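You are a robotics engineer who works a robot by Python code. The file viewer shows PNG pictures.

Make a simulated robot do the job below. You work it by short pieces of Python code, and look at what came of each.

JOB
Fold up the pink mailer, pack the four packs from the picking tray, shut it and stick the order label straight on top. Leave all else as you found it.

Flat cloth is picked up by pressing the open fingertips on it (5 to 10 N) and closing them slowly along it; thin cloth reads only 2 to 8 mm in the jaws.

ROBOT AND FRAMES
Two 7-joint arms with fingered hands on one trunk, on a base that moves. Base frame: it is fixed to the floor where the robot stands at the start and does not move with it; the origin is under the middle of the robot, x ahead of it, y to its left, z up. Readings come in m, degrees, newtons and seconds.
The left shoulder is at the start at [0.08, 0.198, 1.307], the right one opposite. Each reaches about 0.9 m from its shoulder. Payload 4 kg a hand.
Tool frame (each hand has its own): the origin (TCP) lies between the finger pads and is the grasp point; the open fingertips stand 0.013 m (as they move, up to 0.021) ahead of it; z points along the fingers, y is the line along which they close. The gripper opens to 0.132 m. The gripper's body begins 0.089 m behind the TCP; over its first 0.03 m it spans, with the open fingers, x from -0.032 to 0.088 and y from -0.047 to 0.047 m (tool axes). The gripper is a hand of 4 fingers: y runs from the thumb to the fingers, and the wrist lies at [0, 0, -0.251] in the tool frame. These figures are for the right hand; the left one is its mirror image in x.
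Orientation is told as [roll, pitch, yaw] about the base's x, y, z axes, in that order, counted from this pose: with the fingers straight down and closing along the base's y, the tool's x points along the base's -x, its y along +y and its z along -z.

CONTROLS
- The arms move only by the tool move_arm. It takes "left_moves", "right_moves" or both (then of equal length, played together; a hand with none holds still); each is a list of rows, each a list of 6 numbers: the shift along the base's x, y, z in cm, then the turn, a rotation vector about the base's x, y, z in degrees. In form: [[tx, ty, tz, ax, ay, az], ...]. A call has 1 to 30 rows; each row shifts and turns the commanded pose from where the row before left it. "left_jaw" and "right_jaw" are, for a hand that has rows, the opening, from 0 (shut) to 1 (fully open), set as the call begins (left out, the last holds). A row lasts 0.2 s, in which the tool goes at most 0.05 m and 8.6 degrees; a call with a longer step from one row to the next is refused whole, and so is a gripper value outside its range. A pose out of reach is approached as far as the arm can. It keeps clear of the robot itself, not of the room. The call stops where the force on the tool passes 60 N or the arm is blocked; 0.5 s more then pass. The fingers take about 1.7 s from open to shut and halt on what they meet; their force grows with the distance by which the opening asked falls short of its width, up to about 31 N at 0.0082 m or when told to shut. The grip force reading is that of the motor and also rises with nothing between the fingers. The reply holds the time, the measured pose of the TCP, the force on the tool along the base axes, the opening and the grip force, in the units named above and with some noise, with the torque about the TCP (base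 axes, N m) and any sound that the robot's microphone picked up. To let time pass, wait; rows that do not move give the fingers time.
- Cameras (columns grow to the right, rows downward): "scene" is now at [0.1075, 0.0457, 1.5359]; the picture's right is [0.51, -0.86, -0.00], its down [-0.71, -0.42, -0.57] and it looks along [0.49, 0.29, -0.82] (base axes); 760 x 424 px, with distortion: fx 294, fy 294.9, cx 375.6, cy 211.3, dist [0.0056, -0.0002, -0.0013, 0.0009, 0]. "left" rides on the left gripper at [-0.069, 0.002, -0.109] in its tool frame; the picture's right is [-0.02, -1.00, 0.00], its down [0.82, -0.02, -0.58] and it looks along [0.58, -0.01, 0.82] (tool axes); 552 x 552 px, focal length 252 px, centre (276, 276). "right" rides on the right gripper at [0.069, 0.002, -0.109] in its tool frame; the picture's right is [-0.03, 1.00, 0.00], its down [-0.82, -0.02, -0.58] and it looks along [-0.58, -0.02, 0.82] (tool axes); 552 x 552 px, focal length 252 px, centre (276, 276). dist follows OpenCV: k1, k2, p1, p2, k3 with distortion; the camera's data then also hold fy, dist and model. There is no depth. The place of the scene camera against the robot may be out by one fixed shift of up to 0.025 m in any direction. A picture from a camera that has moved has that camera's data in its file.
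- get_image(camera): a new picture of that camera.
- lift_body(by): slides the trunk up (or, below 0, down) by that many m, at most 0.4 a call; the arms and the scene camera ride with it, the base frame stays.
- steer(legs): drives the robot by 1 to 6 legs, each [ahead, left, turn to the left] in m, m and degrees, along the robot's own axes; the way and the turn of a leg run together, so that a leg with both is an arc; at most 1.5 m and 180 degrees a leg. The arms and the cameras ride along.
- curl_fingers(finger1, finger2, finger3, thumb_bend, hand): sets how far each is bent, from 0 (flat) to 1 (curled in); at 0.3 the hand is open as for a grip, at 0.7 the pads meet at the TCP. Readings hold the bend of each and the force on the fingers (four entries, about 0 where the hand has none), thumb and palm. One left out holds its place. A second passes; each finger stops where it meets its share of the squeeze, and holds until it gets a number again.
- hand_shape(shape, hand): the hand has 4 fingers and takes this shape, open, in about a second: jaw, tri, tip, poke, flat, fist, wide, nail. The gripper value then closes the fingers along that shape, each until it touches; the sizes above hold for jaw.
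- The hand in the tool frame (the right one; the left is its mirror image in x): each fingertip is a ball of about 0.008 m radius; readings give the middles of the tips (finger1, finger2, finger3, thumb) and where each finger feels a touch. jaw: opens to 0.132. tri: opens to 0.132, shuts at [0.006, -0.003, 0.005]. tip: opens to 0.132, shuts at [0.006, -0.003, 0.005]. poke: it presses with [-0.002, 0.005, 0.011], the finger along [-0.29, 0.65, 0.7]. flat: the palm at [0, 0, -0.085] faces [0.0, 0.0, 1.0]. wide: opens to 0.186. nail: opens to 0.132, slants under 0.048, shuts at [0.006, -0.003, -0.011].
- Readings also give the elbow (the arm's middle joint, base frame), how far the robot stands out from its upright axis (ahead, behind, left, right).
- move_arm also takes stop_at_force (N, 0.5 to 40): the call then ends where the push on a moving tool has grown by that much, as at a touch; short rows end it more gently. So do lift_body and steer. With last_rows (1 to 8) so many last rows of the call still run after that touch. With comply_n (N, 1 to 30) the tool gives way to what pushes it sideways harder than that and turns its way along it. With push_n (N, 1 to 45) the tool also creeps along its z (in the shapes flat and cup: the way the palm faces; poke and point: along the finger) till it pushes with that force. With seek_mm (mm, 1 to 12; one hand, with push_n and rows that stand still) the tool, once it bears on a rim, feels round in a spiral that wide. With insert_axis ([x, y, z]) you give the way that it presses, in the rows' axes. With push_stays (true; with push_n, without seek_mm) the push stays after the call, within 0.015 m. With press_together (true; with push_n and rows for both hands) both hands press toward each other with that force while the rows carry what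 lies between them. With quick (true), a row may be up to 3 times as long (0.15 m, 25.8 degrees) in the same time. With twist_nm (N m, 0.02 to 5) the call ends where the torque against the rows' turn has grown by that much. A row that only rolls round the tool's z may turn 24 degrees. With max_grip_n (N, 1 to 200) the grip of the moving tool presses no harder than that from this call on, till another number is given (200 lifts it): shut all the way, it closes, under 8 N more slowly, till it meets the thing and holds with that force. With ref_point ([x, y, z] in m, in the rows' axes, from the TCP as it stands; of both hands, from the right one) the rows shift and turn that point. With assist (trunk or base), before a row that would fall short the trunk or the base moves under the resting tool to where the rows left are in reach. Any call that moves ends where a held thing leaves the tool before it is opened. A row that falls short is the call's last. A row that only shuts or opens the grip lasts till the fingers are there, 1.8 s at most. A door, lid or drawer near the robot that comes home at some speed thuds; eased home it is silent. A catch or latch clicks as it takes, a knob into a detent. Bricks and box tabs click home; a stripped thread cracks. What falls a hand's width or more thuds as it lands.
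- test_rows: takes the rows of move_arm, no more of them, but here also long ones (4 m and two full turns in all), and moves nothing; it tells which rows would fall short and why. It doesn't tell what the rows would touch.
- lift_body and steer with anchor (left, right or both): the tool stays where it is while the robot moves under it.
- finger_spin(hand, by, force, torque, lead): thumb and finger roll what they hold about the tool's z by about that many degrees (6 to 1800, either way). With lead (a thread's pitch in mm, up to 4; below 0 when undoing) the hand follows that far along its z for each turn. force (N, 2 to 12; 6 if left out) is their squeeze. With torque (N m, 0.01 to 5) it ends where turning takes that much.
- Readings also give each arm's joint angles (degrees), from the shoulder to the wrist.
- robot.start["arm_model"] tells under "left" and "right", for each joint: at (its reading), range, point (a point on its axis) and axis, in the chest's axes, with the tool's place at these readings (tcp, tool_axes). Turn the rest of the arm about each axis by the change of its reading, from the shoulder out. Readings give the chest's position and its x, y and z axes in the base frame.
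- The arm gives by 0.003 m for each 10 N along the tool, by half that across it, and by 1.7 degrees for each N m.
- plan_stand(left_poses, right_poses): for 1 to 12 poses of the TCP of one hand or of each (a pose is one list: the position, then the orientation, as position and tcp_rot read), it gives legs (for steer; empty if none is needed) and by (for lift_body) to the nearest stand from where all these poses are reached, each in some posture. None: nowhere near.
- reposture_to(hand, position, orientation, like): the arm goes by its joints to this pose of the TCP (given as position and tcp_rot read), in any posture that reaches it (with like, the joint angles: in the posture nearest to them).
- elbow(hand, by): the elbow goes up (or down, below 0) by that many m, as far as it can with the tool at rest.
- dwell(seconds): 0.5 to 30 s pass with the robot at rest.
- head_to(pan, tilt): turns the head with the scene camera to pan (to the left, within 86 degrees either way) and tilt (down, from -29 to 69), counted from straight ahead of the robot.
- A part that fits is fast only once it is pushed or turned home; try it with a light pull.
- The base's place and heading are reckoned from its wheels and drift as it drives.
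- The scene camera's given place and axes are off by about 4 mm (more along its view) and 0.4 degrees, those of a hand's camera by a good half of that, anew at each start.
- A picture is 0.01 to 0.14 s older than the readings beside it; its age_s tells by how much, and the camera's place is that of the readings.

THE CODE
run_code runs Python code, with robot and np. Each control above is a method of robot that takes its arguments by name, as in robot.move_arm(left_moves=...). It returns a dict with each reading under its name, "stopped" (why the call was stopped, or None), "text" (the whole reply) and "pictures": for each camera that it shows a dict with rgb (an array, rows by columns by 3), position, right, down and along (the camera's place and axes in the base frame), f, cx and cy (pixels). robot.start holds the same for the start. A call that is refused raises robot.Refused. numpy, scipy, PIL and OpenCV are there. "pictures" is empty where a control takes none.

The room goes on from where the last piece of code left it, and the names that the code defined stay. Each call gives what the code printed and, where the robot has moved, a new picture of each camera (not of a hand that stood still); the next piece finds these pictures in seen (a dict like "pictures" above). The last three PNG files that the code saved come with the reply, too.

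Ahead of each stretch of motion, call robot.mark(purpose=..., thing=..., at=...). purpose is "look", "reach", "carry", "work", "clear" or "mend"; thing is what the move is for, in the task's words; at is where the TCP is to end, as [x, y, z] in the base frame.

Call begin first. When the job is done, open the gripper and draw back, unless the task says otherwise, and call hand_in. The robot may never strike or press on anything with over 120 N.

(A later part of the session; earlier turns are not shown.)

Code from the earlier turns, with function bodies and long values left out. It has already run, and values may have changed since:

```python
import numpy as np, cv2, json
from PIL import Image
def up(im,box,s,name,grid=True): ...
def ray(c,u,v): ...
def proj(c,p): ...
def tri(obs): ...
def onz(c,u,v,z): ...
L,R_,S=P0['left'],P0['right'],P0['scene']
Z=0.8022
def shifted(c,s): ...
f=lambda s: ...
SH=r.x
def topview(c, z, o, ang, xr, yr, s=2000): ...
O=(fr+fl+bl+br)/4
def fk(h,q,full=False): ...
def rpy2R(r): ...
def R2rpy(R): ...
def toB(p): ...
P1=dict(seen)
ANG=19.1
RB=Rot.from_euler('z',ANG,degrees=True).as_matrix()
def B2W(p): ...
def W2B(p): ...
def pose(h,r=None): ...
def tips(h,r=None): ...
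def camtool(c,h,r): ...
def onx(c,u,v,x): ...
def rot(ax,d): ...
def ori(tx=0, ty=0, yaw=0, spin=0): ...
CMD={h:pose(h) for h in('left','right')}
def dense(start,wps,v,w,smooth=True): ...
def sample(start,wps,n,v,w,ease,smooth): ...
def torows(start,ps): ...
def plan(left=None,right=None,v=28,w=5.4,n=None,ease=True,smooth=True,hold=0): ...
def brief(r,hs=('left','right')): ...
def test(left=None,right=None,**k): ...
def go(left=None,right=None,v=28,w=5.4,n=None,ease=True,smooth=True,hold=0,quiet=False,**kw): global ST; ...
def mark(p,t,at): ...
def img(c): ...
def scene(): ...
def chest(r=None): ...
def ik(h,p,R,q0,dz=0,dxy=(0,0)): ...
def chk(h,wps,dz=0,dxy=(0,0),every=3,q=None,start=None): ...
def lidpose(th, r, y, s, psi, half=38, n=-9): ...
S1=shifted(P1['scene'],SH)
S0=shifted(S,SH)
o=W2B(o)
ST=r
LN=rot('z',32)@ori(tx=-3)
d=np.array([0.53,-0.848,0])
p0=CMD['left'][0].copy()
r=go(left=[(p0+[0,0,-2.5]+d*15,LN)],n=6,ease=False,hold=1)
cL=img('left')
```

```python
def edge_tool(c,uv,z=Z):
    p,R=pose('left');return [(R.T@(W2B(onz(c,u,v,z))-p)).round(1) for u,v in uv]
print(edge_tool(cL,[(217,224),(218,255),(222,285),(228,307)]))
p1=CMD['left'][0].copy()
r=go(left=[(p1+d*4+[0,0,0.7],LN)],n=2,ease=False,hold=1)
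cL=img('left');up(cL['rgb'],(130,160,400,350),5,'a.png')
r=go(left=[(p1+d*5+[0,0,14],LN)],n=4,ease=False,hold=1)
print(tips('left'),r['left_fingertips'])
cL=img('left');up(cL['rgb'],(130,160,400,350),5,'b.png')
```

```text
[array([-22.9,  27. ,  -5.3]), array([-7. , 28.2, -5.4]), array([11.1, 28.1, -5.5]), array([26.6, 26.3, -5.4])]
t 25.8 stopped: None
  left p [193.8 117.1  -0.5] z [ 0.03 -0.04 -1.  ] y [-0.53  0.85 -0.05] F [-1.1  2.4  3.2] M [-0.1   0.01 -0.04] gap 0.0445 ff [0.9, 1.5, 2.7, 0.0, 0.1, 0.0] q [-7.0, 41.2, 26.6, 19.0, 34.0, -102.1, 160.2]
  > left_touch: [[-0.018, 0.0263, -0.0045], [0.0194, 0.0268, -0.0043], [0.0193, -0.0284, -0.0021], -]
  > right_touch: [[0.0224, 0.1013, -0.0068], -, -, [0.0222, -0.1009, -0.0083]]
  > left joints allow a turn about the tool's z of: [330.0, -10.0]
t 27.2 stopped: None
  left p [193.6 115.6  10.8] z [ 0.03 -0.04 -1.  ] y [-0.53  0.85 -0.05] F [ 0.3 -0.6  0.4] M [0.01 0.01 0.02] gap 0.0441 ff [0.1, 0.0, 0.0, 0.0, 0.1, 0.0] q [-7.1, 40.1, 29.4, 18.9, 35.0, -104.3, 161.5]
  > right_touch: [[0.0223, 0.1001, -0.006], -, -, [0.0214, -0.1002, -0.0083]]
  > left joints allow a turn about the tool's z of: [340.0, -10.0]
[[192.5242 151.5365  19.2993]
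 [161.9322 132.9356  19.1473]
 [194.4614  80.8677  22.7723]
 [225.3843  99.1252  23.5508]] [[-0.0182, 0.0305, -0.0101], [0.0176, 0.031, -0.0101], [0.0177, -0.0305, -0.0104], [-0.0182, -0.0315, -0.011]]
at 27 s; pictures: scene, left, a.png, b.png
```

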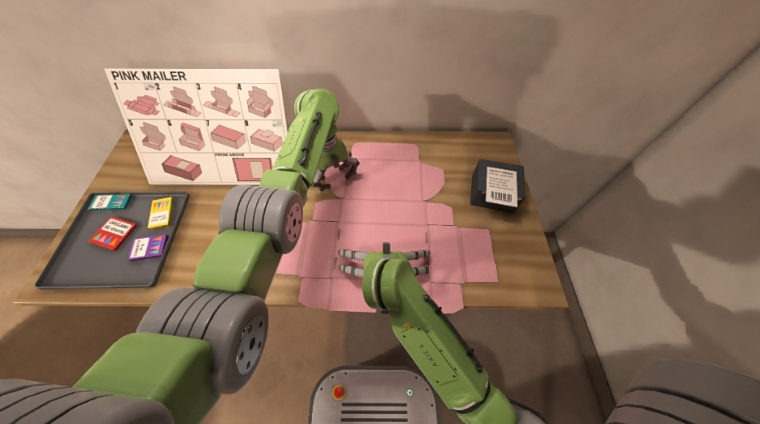

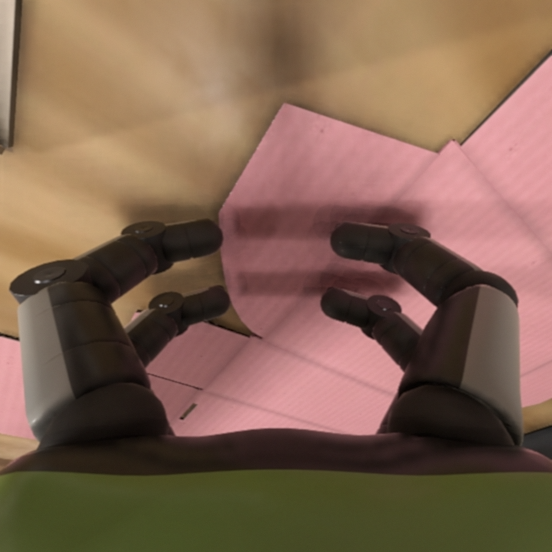

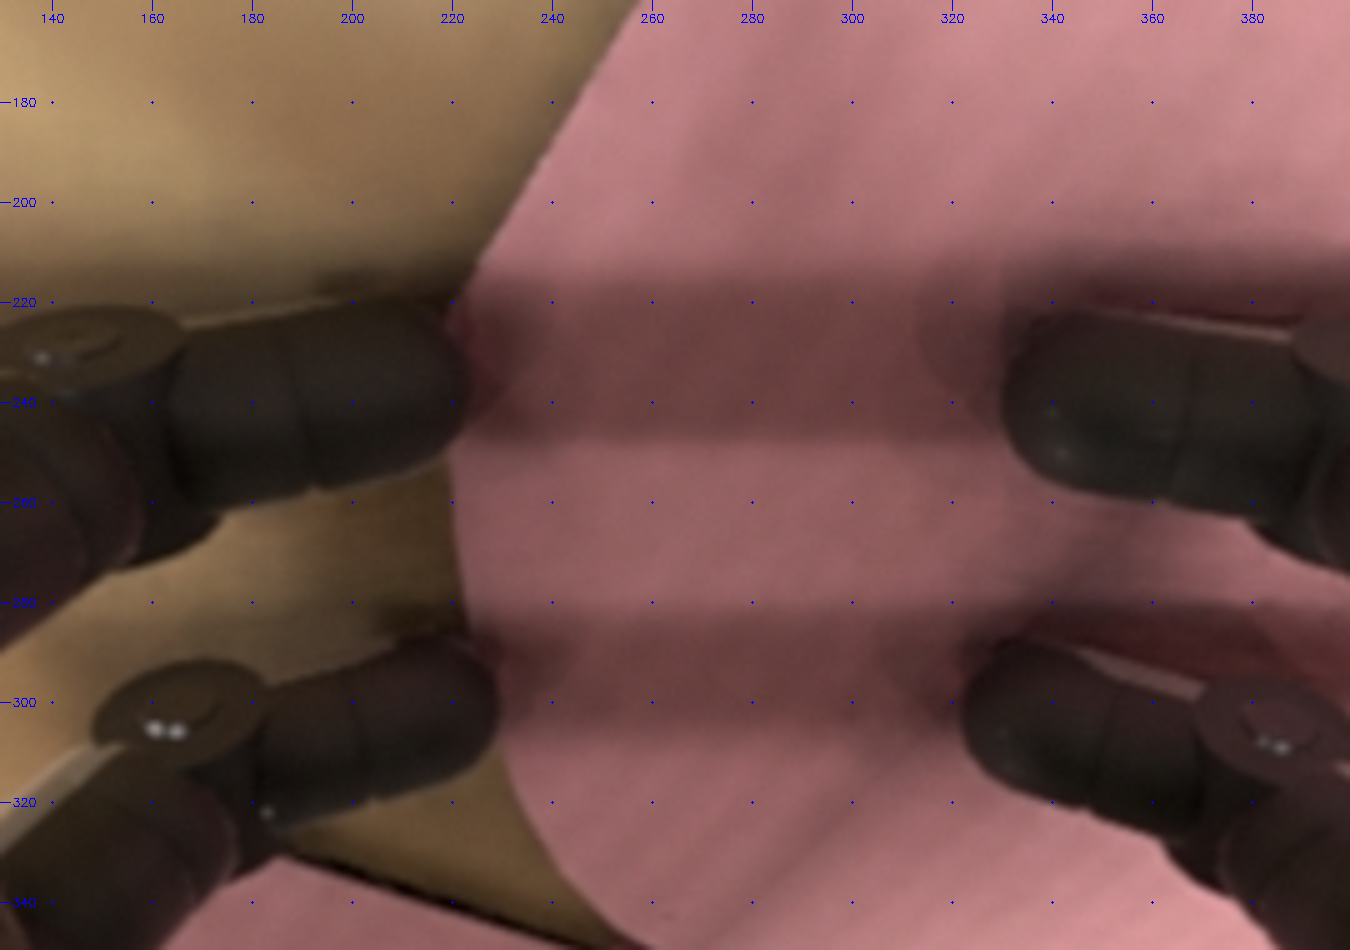

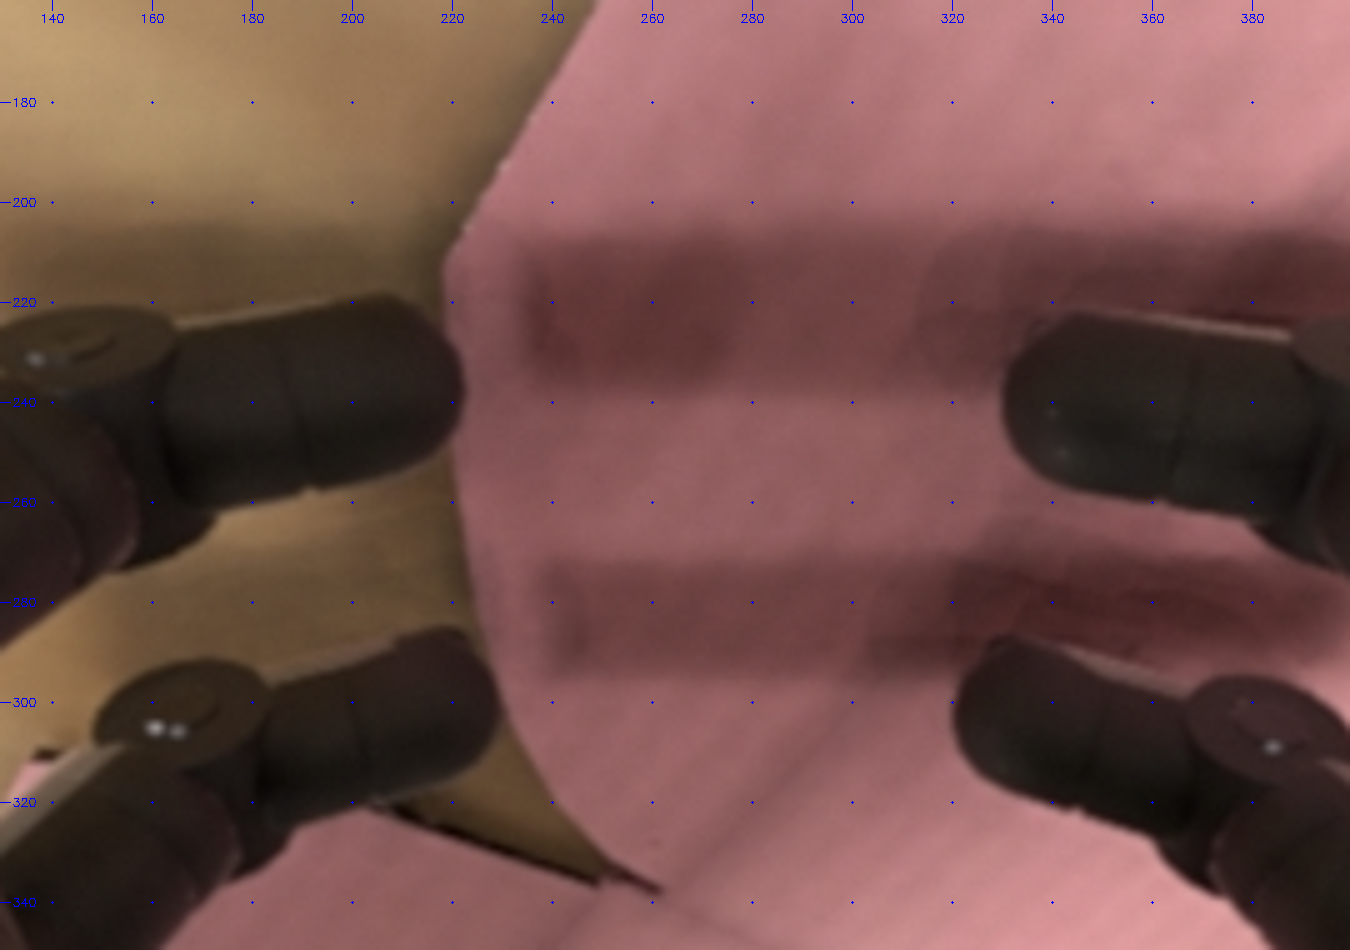

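```python
def bprint(c,uv,z=Z): return [W2B(onz(c,u,v,z)).round(1) for u,v in uv]
cR=img('right');sc=scene()
Image.fromarray(topview(sc,Z,O,ANG,(-0.22,0.38),(-0.34,0.3),1800)).save('a.png')
RV=ori(spin=90)
def hookpose(th,tilt,y,rr=66,xc=-104,half=30.5):
    # near fingertips on the outer face of the front wall
    a=np.radians(th);er=np.array([-np.cos(a),0,np.sin(a)]);no=np.array([-np.sin(a),0,-np.cos(a)])
    tip=np.array([xc,y,1])+rr*er+9*no
    R=ori(ty=tilt,spin=-90);return tip-R@np.array([0,-half,-10.8]),R
wp=[((60,130,70),ori(spin=-20)),((-120,90,70),ori(ty=15,spin=-75)),(hookpose(0,24,75)[0]+[-24,0,20],ori(ty=24,spin=-90)),(hookpose(0,24,75)[0]+[-22,0,-2],ori(ty=24,spin=-90)),hookpose(0,24,75,68),hookpose(30,20,75),hookpose(60,12,75),hookpose(90,5,75),hookpose(115,0,75)]
chk('left',wp)
chk('right',[((-40,-50,50),ori(ty=20,spin=30)),((-7,-78,40),RV),((-7,-78,14),RV),((-144,-78,14),RV),((-144,-78,18),ori(ty=16,spin=90))])
test(left=wp[:4],right=[((-40,-50,50),ori(ty=20,spin=30)),((-7,-78,40),RV),((-7,-78,30),RV)],v=30,w=5.5)
```

```text
0 [180. 119.  21.] [  -7.   35.   35.   21.   37. -109.  158.]  elb [-130.  165.  301.] wr [174. 129. 272.]
3 [136. 127.  49.] [  -7.   19.   52.   29.   44. -123.  148.]  elb [-171.  170.  282.] wr [133. 134. 300.]
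6 [ 89. 130.  67.] [  -8.    5.   65.   37.   50. -134.  138.]  elb [-212.  173.  268.] wr [ 88. 132. 318.]
9 [ 38. 129.  70.] [ -10.  -11.   73.   50.   53. -140.  126.]  elb [-265.  175.  247.] wr [ 29. 125. 321.]
12 [-21. 118.  70.] [ -14.  -29.   74.   70.   51. -141.  113.]  elb [-333.  182.  222.] wr [-50. 110. 319.]
15 [-80. 102.  70.] [ -21.  -42.   70.   91.   47. -137.   99.]  elb [-398.  199.  205.] wr [-131.   96.  316.]
18 [-133.   86.   64.] [ -31.  -51.   60.  109.   37. -129.   85.]  elb [-454.  233.  195.] wr [-207.   85.  304.]
21 [-160.   75.   -7.] [ -43.  -52.   42.  113.   16. -103.   74.]  elb [-486.  282.  187.] wr [-262.   75.  223.]
24 [-123.   75.   42.] [ -31.  -47.   58.  103.   37. -127.   73.]  elb [-440.  224.  189.] wr [-189.   75.  284.]
27 [-54.  75.  54.] [ -20.  -28.   74.   67.   60. -148.   80.]  elb [-332.  175.  222.] wr [-54.  75. 305.]
0 [-52. -31.  14.] [-37. -31.  39. 102. 130. 104.  86.]  elb [-413. -214.  156.] wr [-177.  -33.  232.]
3 [-44. -44.  44.] [-31. -31.  50.  98. 129. 118.  56.]  elb [-391. -197.  170.] wr [-144.  -47.  275.]
6 [-35. -55.  50.] [-26. -30.  57.  90. 129. 125.  32.]  elb [-370. -187.  183.] wr [-111.  -60.  289.]
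9 [-24. -65.  49.] [-21. -27.  63.  80. 131. 130.   9.]  elb [-347. -181.  195.] wr [-76. -77. 295.]
12 [-13. -74.  46.] [-18. -24.  67.  69. 130. 135. -13.]  elb [-321. -175.  211.] wr [-40. -84. 296.]
15 [ -7. -78.  41.] [-17. -19.  71.  57. 128. 138. -33.]  elb [-298. -169.  228.] wr [-11. -80. 292.]
18 [-29. -78.  14.] [-18. -23.  69.  60. 130. 135. -32.]  elb [-317. -173.  216.] wr [-29. -78. 265.]
21 [-127.  -78.   14.] [-24. -45.  73.  80. 128. 137. -27.]  elb [-403. -203.  210.] wr [-127.  -78.  265.]
24 [-144.  -78.   16.] [-30. -53.  64.  97. 132. 124. -14.]  elb [-448. -231.  202.] wr [-189.  -78.  263.]
25 [-144.  -78.   18.] [-34. -55.  60. 103. 132. 116.  -7.]  elb [-464. -245.  200.] wr [-213.  -78.  260.]
24 rows: every row is in reach
left fingertips at the last pose, as now bent (base frame): [[0.319, 0.396, 0.814], [0.307, 0.43, 0.814], [0.253, 0.411, 0.789], [0.265, 0.377, 0.79]]
right fingertips at the last pose, as now bent (base frame): [[0.396, 0.26, 0.848], [0.382, 0.294, 0.849], [0.575, 0.361, 0.848], [0.585, 0.325, 0.849]]
at 27 s; pictures: scene, a.png
```

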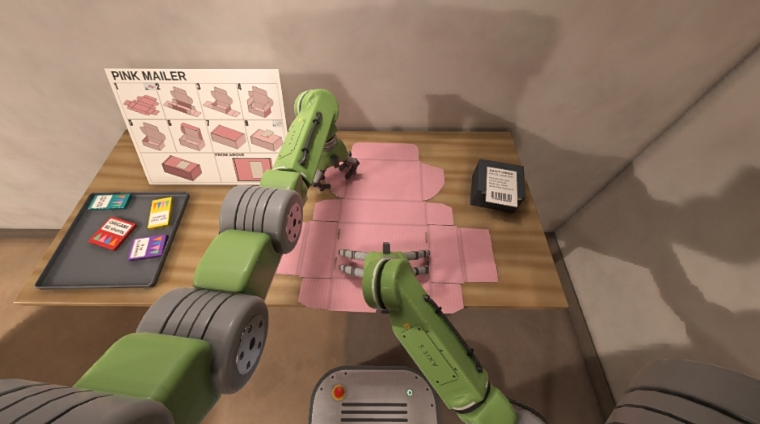

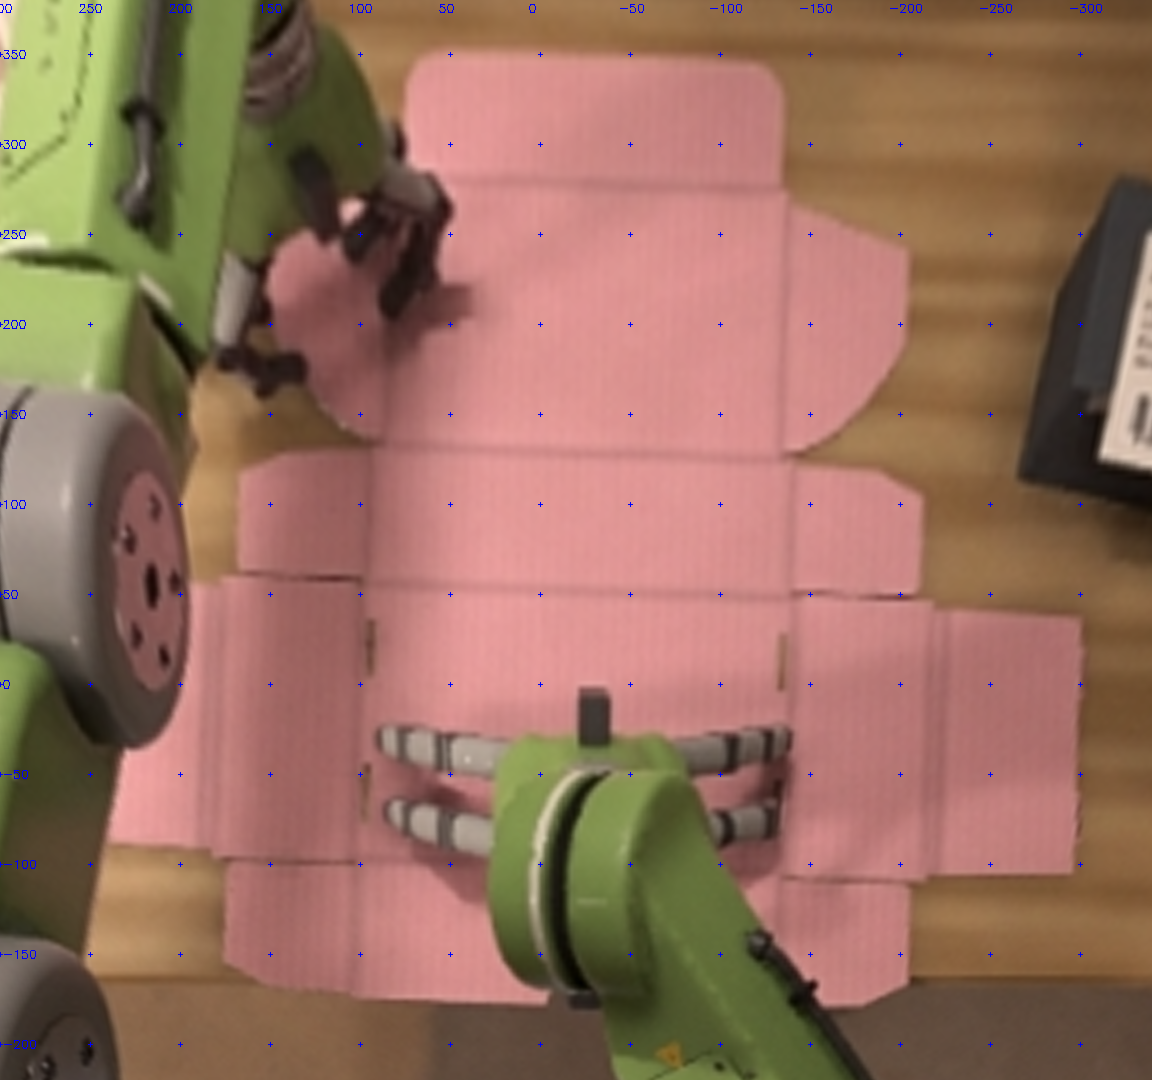

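```python
def drawtool(c,h,box,s,name,pts):
    p,R=pose(h);im=np.array(Image.fromarray(c['rgb']).crop(box).resize(((box[2]-box[0])*s,(box[3]-box[1])*s),Image.BICUBIC))
    for q in pts:
        u,v=proj(c,B2W(p+R@np.array(q)))[0];X,Y=int((u-box[0]+.5)*s),int((v-box[1]+.5)*s)
        cv2.circle(im,(X,Y),3,(0,255,255),-1);cv2.putText(im,str(q),(X+4,Y),0,0.4,(0,255,255),1)
    Image.fromarray(im).save(name)
drawtool(sc,'right',(320,220,460,340),8,'a.png',[(69,2,-109),(-35,0,-90),(-35,0,-138),(-70,0,-138),(0,0,-251),(-18,102,-12),(-18,-102,-12)])
drawtool(sc,'left',(270,85,380,205),8,'b.png',[(-69,2,-109),(35,0,-90),(35,0,-138),(0,0,-251),(18,-31,-11)])
```

```text
at 27 s; pictures: a.png, b.png
```

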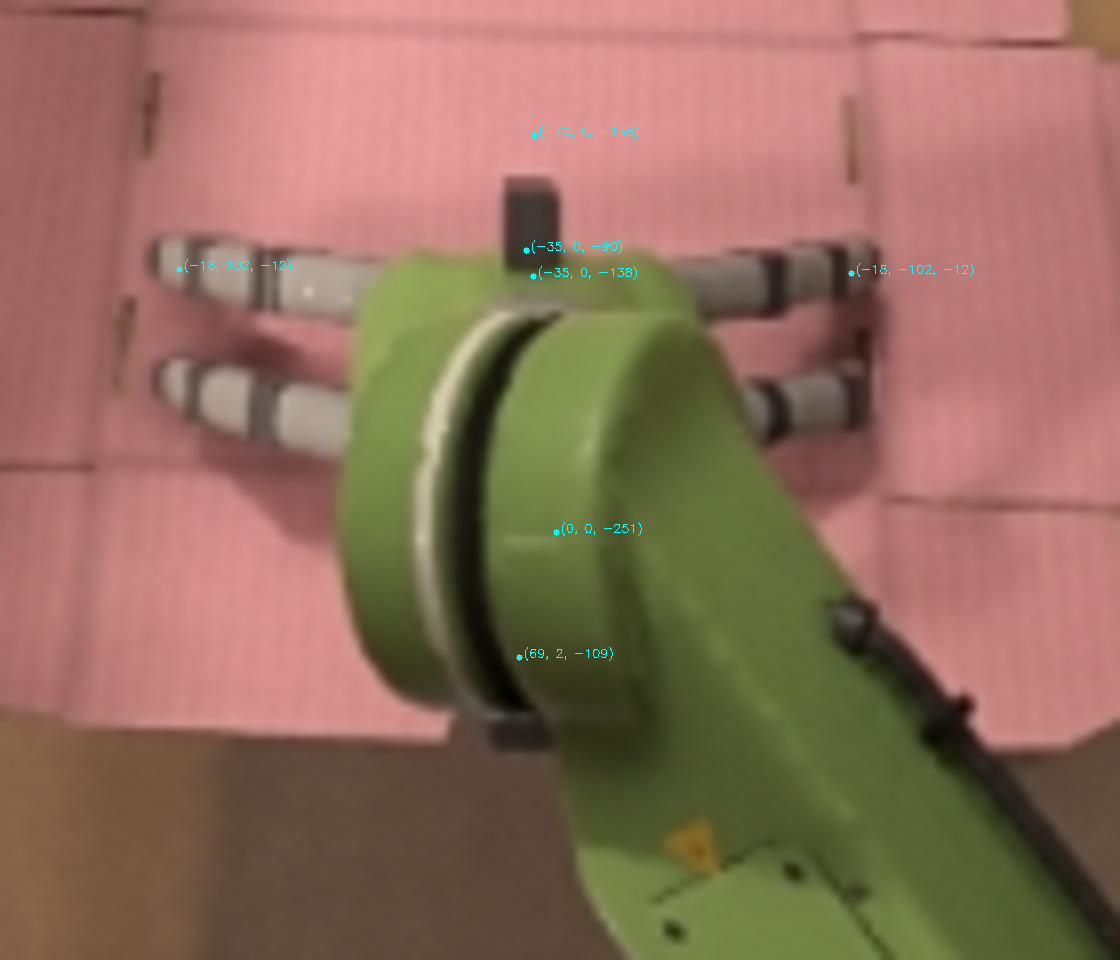

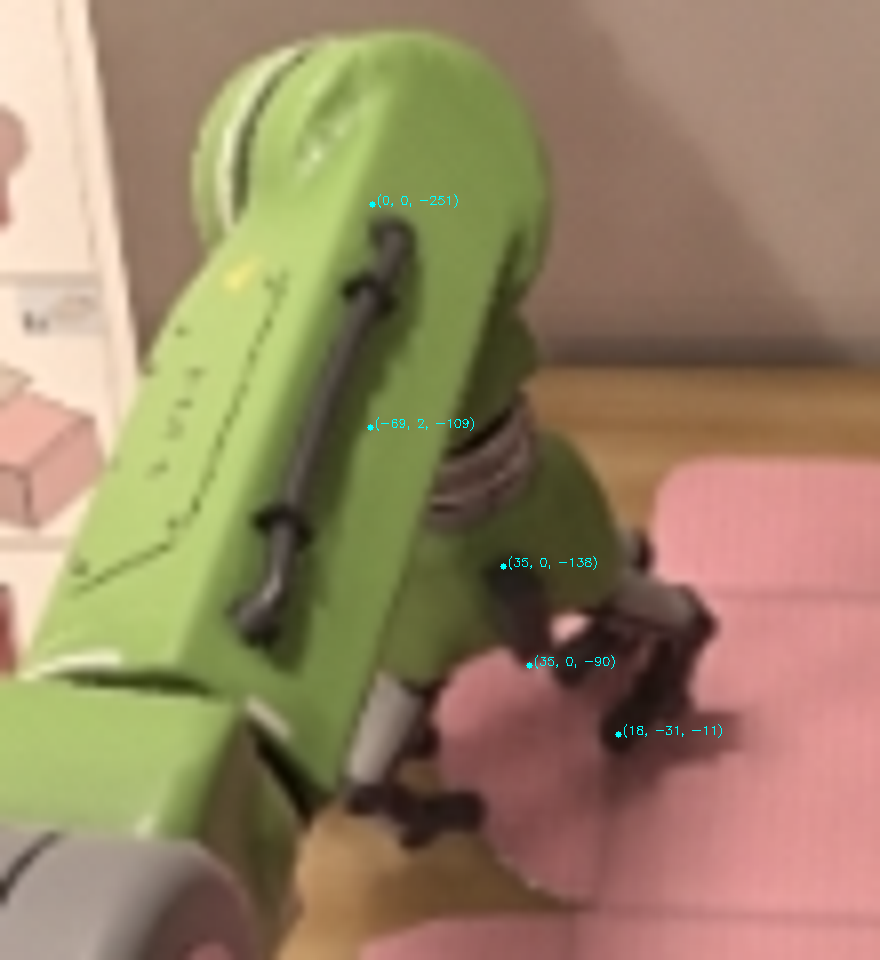

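```python
mark("reach","mailer front wall",(-165,70,-8))
RV=ori(spin=88)
hp,hR=hookpose(0,24,70,70,xc=-100);print(hp)
wl=[((150,125,60),ori(spin=12)),((20,125,80),ori(spin=-35)),((-120,90,70),ori(ty=15,spin=-75)),(hp+[-30,0,25],hR)]
wr=[((-48,-30,42),ori(ty=29,spin=4)),((-30,-60,50),ori(ty=15,spin=45)),((-8,-82,42),ori(ty=2,spin=82)),((-8,-82,22),RV)]
r=go(left=wl,right=wr,v=34,w=5.8,right_jaw=0.376)
print(tips('left'),tips('right'),r['right_fingertips'])
cL=img('left');cR=img('right')
Image.fromarray(topview(cR,Z,O,ANG,(-0.19,0.15),(-0.12,0.28),2500)).save('a.png')
```

```text
[-137.7441   70.       -5.4608]
Traceback (most recent call last):
  File "code24", line 7, in <module>
    r=go(left=wl,right=wr,v=34,w=5.8,right_jaw=0.376)
  File "code9", line 50, in go
    r=robot.move_arm(**{h+'_moves':x[0][i:i+30] for h,x in pl.items()},**kw);ST=r
Refused: row 10 steps farther than a row can; nothing moved
at 27 s; pictures: scene
```

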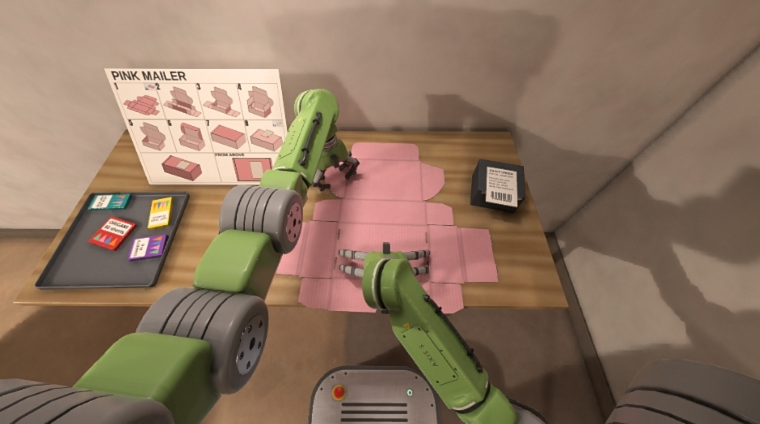

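```python
def sample(start,wps,n,v,w,ease,smooth):
    T,fp,fr=dense(start,wps,v,w,smooth)
    sp=np.ones(n)
    if ease:
        k=np.arange(n);sp=np.minimum(1,np.minimum((k+0.7)/2.5,(n-k-0.3)/2.5))
    t=np.clip(np.cumsum(sp)/sp.sum()*T,0,T)
    return list(zip(fp(t),fr(t).as_matrix()))
def plan(left=None,right=None,v=35,w=7,n=None,ease=True,smooth=True,hold=0):
    W={h:x for h,x in(('left',left),('right',right)) if x is not None}
    if n is None:
        n=max(1,int(np.ceil(max(dense(CMD[h],x,v,w)[0] for h,x in W.items()))))
        if ease and n>2: n+=2
    while True:
        out={};ok=True
        for h,x in W.items():
            ps=sample(CMD[h],x,n,v,w,ease and n>2,smooth);ps+=[ps[-1]]*hold
            rows=torows(CMD[h],ps);a=np.array(rows)
            ok&=np.linalg.norm(a[:,:3],axis=1).max()<4.9 and np.linalg.norm(a[:,3:],axis=1).max()<8.5
            out[h]=(rows,ps[-1])
        if ok: return out
        n+=1
mark("reach","mailer front wall",(-168,70,20))
r=go(left=wl,right=wr,v=36,w=7,right_jaw=0.376)
print(tips('left'),tips('right'),r['right_fingertips'])
cL=img('left');cR=img('right')
Image.fromarray(topview(cR,Z,O,ANG,(-0.19,0.15),(-0.12,0.28),2500)).save('a.png')
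```

```text
t 32.5 stopped: None
  left p [-168.2   71.    19.7] z [ 0.4  -0.   -0.91] y [0.91 0.   0.4 ] F [ 0.1 -0.   0.2] M [ 0.02 -0.01  0.04] gap 0.0441 ff [0.0, 0.1, 0.0, 0.0, 0.1, 0.0] q [-45.5, -56.6, 49.5, 114.1, 18.5, -109.1, 78.0]
  right p [ -7.5 -82.2  28.1] z [-0.01 -0.   -1.  ] y [-1.    0.04  0.01] F [-0.4  0.1  1. ] M [-0.01  0.03  0.  ] gap 0.0696 ff [0.0, 0.0, 0.0, 0.1, 0.0, 0.0] q [-16.7, -18.2, 69.5, 56.2, 127.5, 138.1, -33.5]
  > left joints allow a turn about the tool's z of: [250.0, -90.0]
  > right joints allow a turn about the tool's z of: [220.0, -150.0]
[[-144.3967   52.7959   41.281 ]
 [-143.9392   88.5962   41.4202]
 [-200.3303   88.6534   16.8766]
 [-201.4873   52.7537   17.0846]] [[ -50.7441  -98.4039   23.1286]
 [ -50.8255  -62.4763   23.3757]
 [  36.2147  -65.5696   22.3675]
 [  34.9756 -102.1482   22.7307]] [[0.0178, 0.0426, 0.0053], [-0.0181, 0.044, 0.005], [-0.0182, -0.0431, 0.0054], [0.0184, -0.0432, 0.0051]]
at 32 s; pictures: scene, right, left, a.png
```

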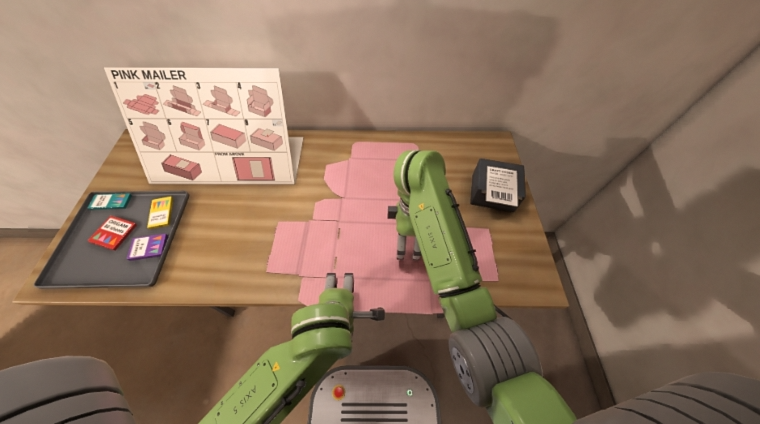

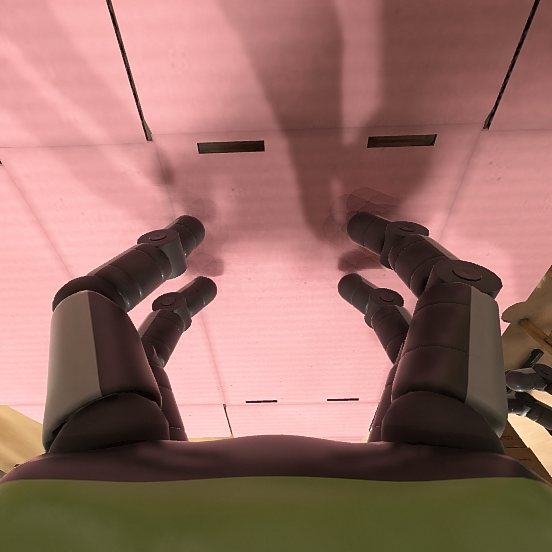

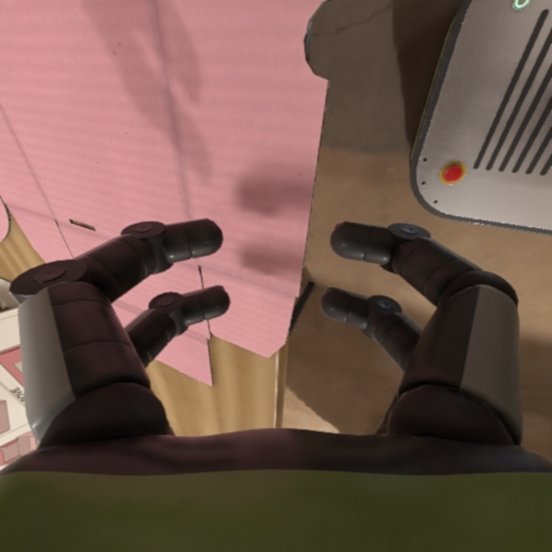

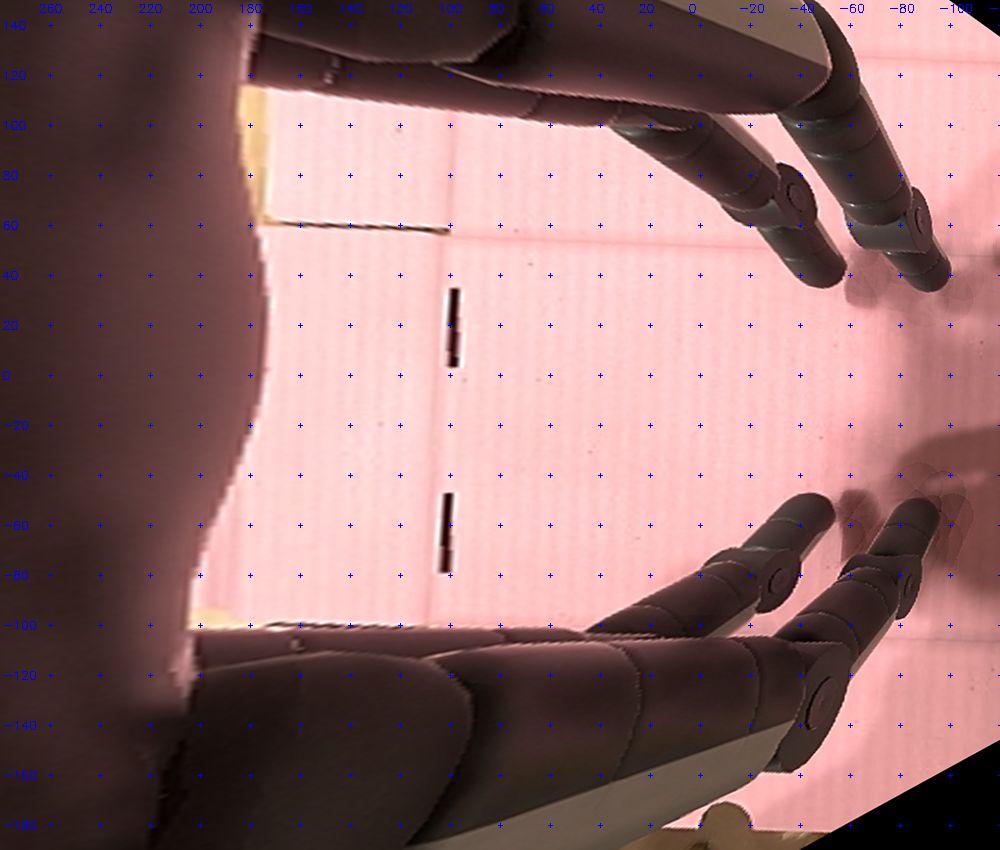

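```python
Image.fromarray(topview(cL,Z,O,ANG,(-0.22,-0.04),(-0.06,0.30),4000)).save('a.png')
cr=camtool(cR,'right',ST)
for u,v,x in[(405,229,.027),(467,272,.029)]: print(u,v,onx(cr,u,v,x))
print(bprint(cR,[(197,143),(264,141),(368,137),(436,135),(246,402),(358,399)]))
```

```text
405 229 [ 27.      49.0152 -22.3034]
467 272 [ 29.      51.9212 -53.6709]
[array([  26.6, -135.1,    2.2]), array([  -5.4, -133.9,    2.2]), array([ -54.7, -132.3,    2.2]), array([ -86.7, -131.1,    2.2]), array([34.4, 99.2,  2.2]), array([-78.7, 102.2,   2.2])]
at 32 s; pictures: a.png
```

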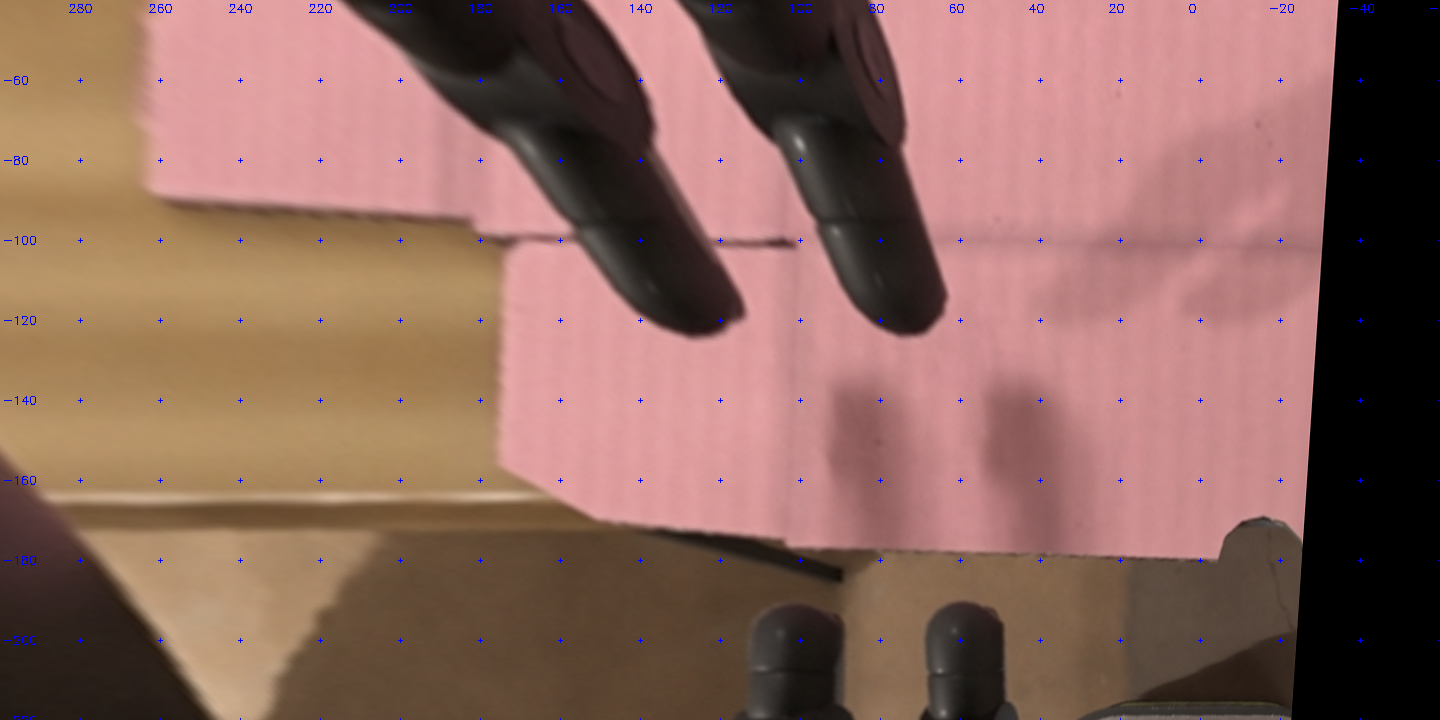

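```python
def sync(*hs):
    for h in hs: CMD[h]=pose(h)
sync('right')
mark("reach","mailer front wall",(-141,70,-7))
def nt(tip,tilt,half=31):
    R=ori(ty=tilt,spin=-92);return np.array(tip,float)-R@np.array([0,-half,-10.8]),R
r=go(left=[nt((-195,70,0),24),nt((-186,70,-11),24),nt((-174,70,-11),24)],right=[((3,-82,21),RV),((4,-82,12.5),RV)],n=6,hold=1)
print(tips('left'),tips('right'))
```

```text
t 34.0 stopped: None
  left p [-142.    69.3   -8.1] z [ 0.4  -0.   -0.91] y [ 0.91 -0.04  0.4 ] F [ 0.3 -0.  -0.4] M [ 0.   -0.02 -0.02] gap 0.0441 ff [0.1, 0.0, 0.0, 0.0, 0.0, 0.0] q [-40.3, -51.0, 46.4, 108.6, 17.1, -102.9, 68.5]
  right p [  3.5 -80.8  17.8] z [-0.01  0.   -1.  ] y [-1.    0.04  0.01] F [-1.2 -1.5  8.8] M [0.03 0.32 0.1 ] gap 0.0698 ff [3.6, 4.5, 1.1, 0.0, 0.0, 0.1] q [-16.2, -14.4, 65.6, 54.8, 129.6, 135.1, -31.9]
  > right_touch: [[0.0187, 0.045, 0.0143], [-0.0187, 0.0454, 0.0146], [-0.0226, -0.0437, 0.0142], -]
  > left joints allow a turn about the tool's z of: [240.0, -100.0]
  > right joints allow a turn about the tool's z of: [220.0, -150.0]
[[-118.9605   49.8538   13.193 ]
 [-117.0669   85.6003   13.8946]
 [-173.3948   88.3057  -10.6451]
 [-175.9917   52.4825  -11.001 ]] [[ -41.2187  -97.2752   12.8305]
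 [ -39.3135  -60.7214   12.9278]
 [  47.2122  -64.2455   12.1744]
 [  45.9087 -100.8225   12.4739]]
at 34 s; pictures: scene, right, left
```

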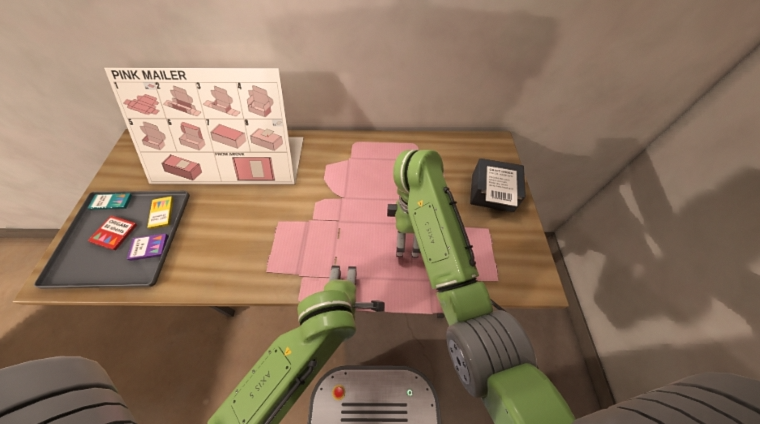

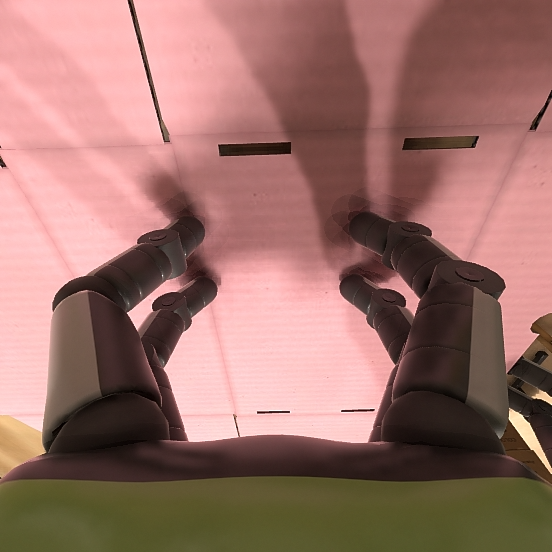

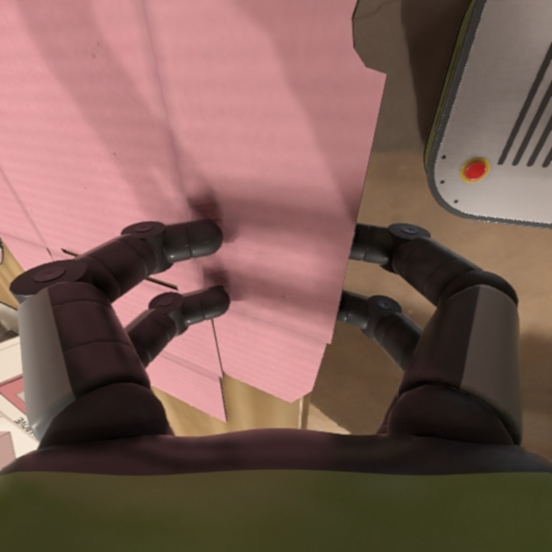

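```python
def fw(th,tilt,rr=64,xc=-100.5):
    a=np.radians(th);er=np.array([-np.cos(a),0,np.sin(a)]);no=np.array([-np.sin(a),0,-np.cos(a)])
    return nt(np.array([xc,70,1])+rr*er+9*no,tilt)
wl=[nt((-174,70,2),24),fw(18,23,67),fw(35,21),fw(55,17),fw(75,12),fw(95,8),fw(115,5)]
mark("work","mailer front wall",wl[-1][0])
r=go(left=wl,v=14,w=4,hold=3)
brief(r,('right',))
cL=img('left');up(cL['rgb'],(100,0,452,440),3,'a.png')
```

```text
t 37.4 stopped: None
  left p [-51.9  69.4  55.6] z [ 0.08 -0.   -1.  ] y [ 1.   -0.05  0.08] F [-2.5  1.3  0.9] M [-0.04  0.01 -0.08] gap 0.0441 ff [0.0, 0.0, 0.0, 0.0, 3.1, 0.1] q [-21.6, -31.1, 73.0, 72.2, 53.2, -141.3, 73.0]
  > left_mean force: [-3.96, -0.19, 1.08]
  > left_touch: [-, -, -, [-0.0191, -0.0253, -0.011]]
  > right_mean force: [2.05, 0.2, 9.78]
  > right_touch: [[0.0195, 0.0443, 0.0141], [-0.0174, 0.0453, 0.0152], [-0.0181, -0.0451, 0.0139], -]
  > left joints allow a turn about the tool's z of: [260.0, -110.0]
t 37.4 stopped: None
  right p [  4.1 -81.3  17.6] z [-0.01  0.   -1.  ] y [-1.    0.03  0.01] F [ 1.6 -0.5  9.9] M [-0.07  0.31 -0.01] gap 0.0699 ff [6.3, 2.1, 1.3, 0.0, 0.0, 0.0] q [-16.1, -14.4, 65.7, 54.8, 129.8, 135.1, -32.3]
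  > left_mean force: [-3.96, -0.19, 1.08]
  > left_touch: [-, -, -, [-0.0191, -0.0253, -0.011]]
  > right_mean force: [2.05, 0.2, 9.78]
  > right_touch: [[0.0195, 0.0443, 0.0141], [-0.0174, 0.0453, 0.0152], [-0.0181, -0.0451, 0.0139], -]
  > left joints allow a turn about the tool's z of: [260.0, -110.0]
at 37 s; pictures: scene, left, a.png
```

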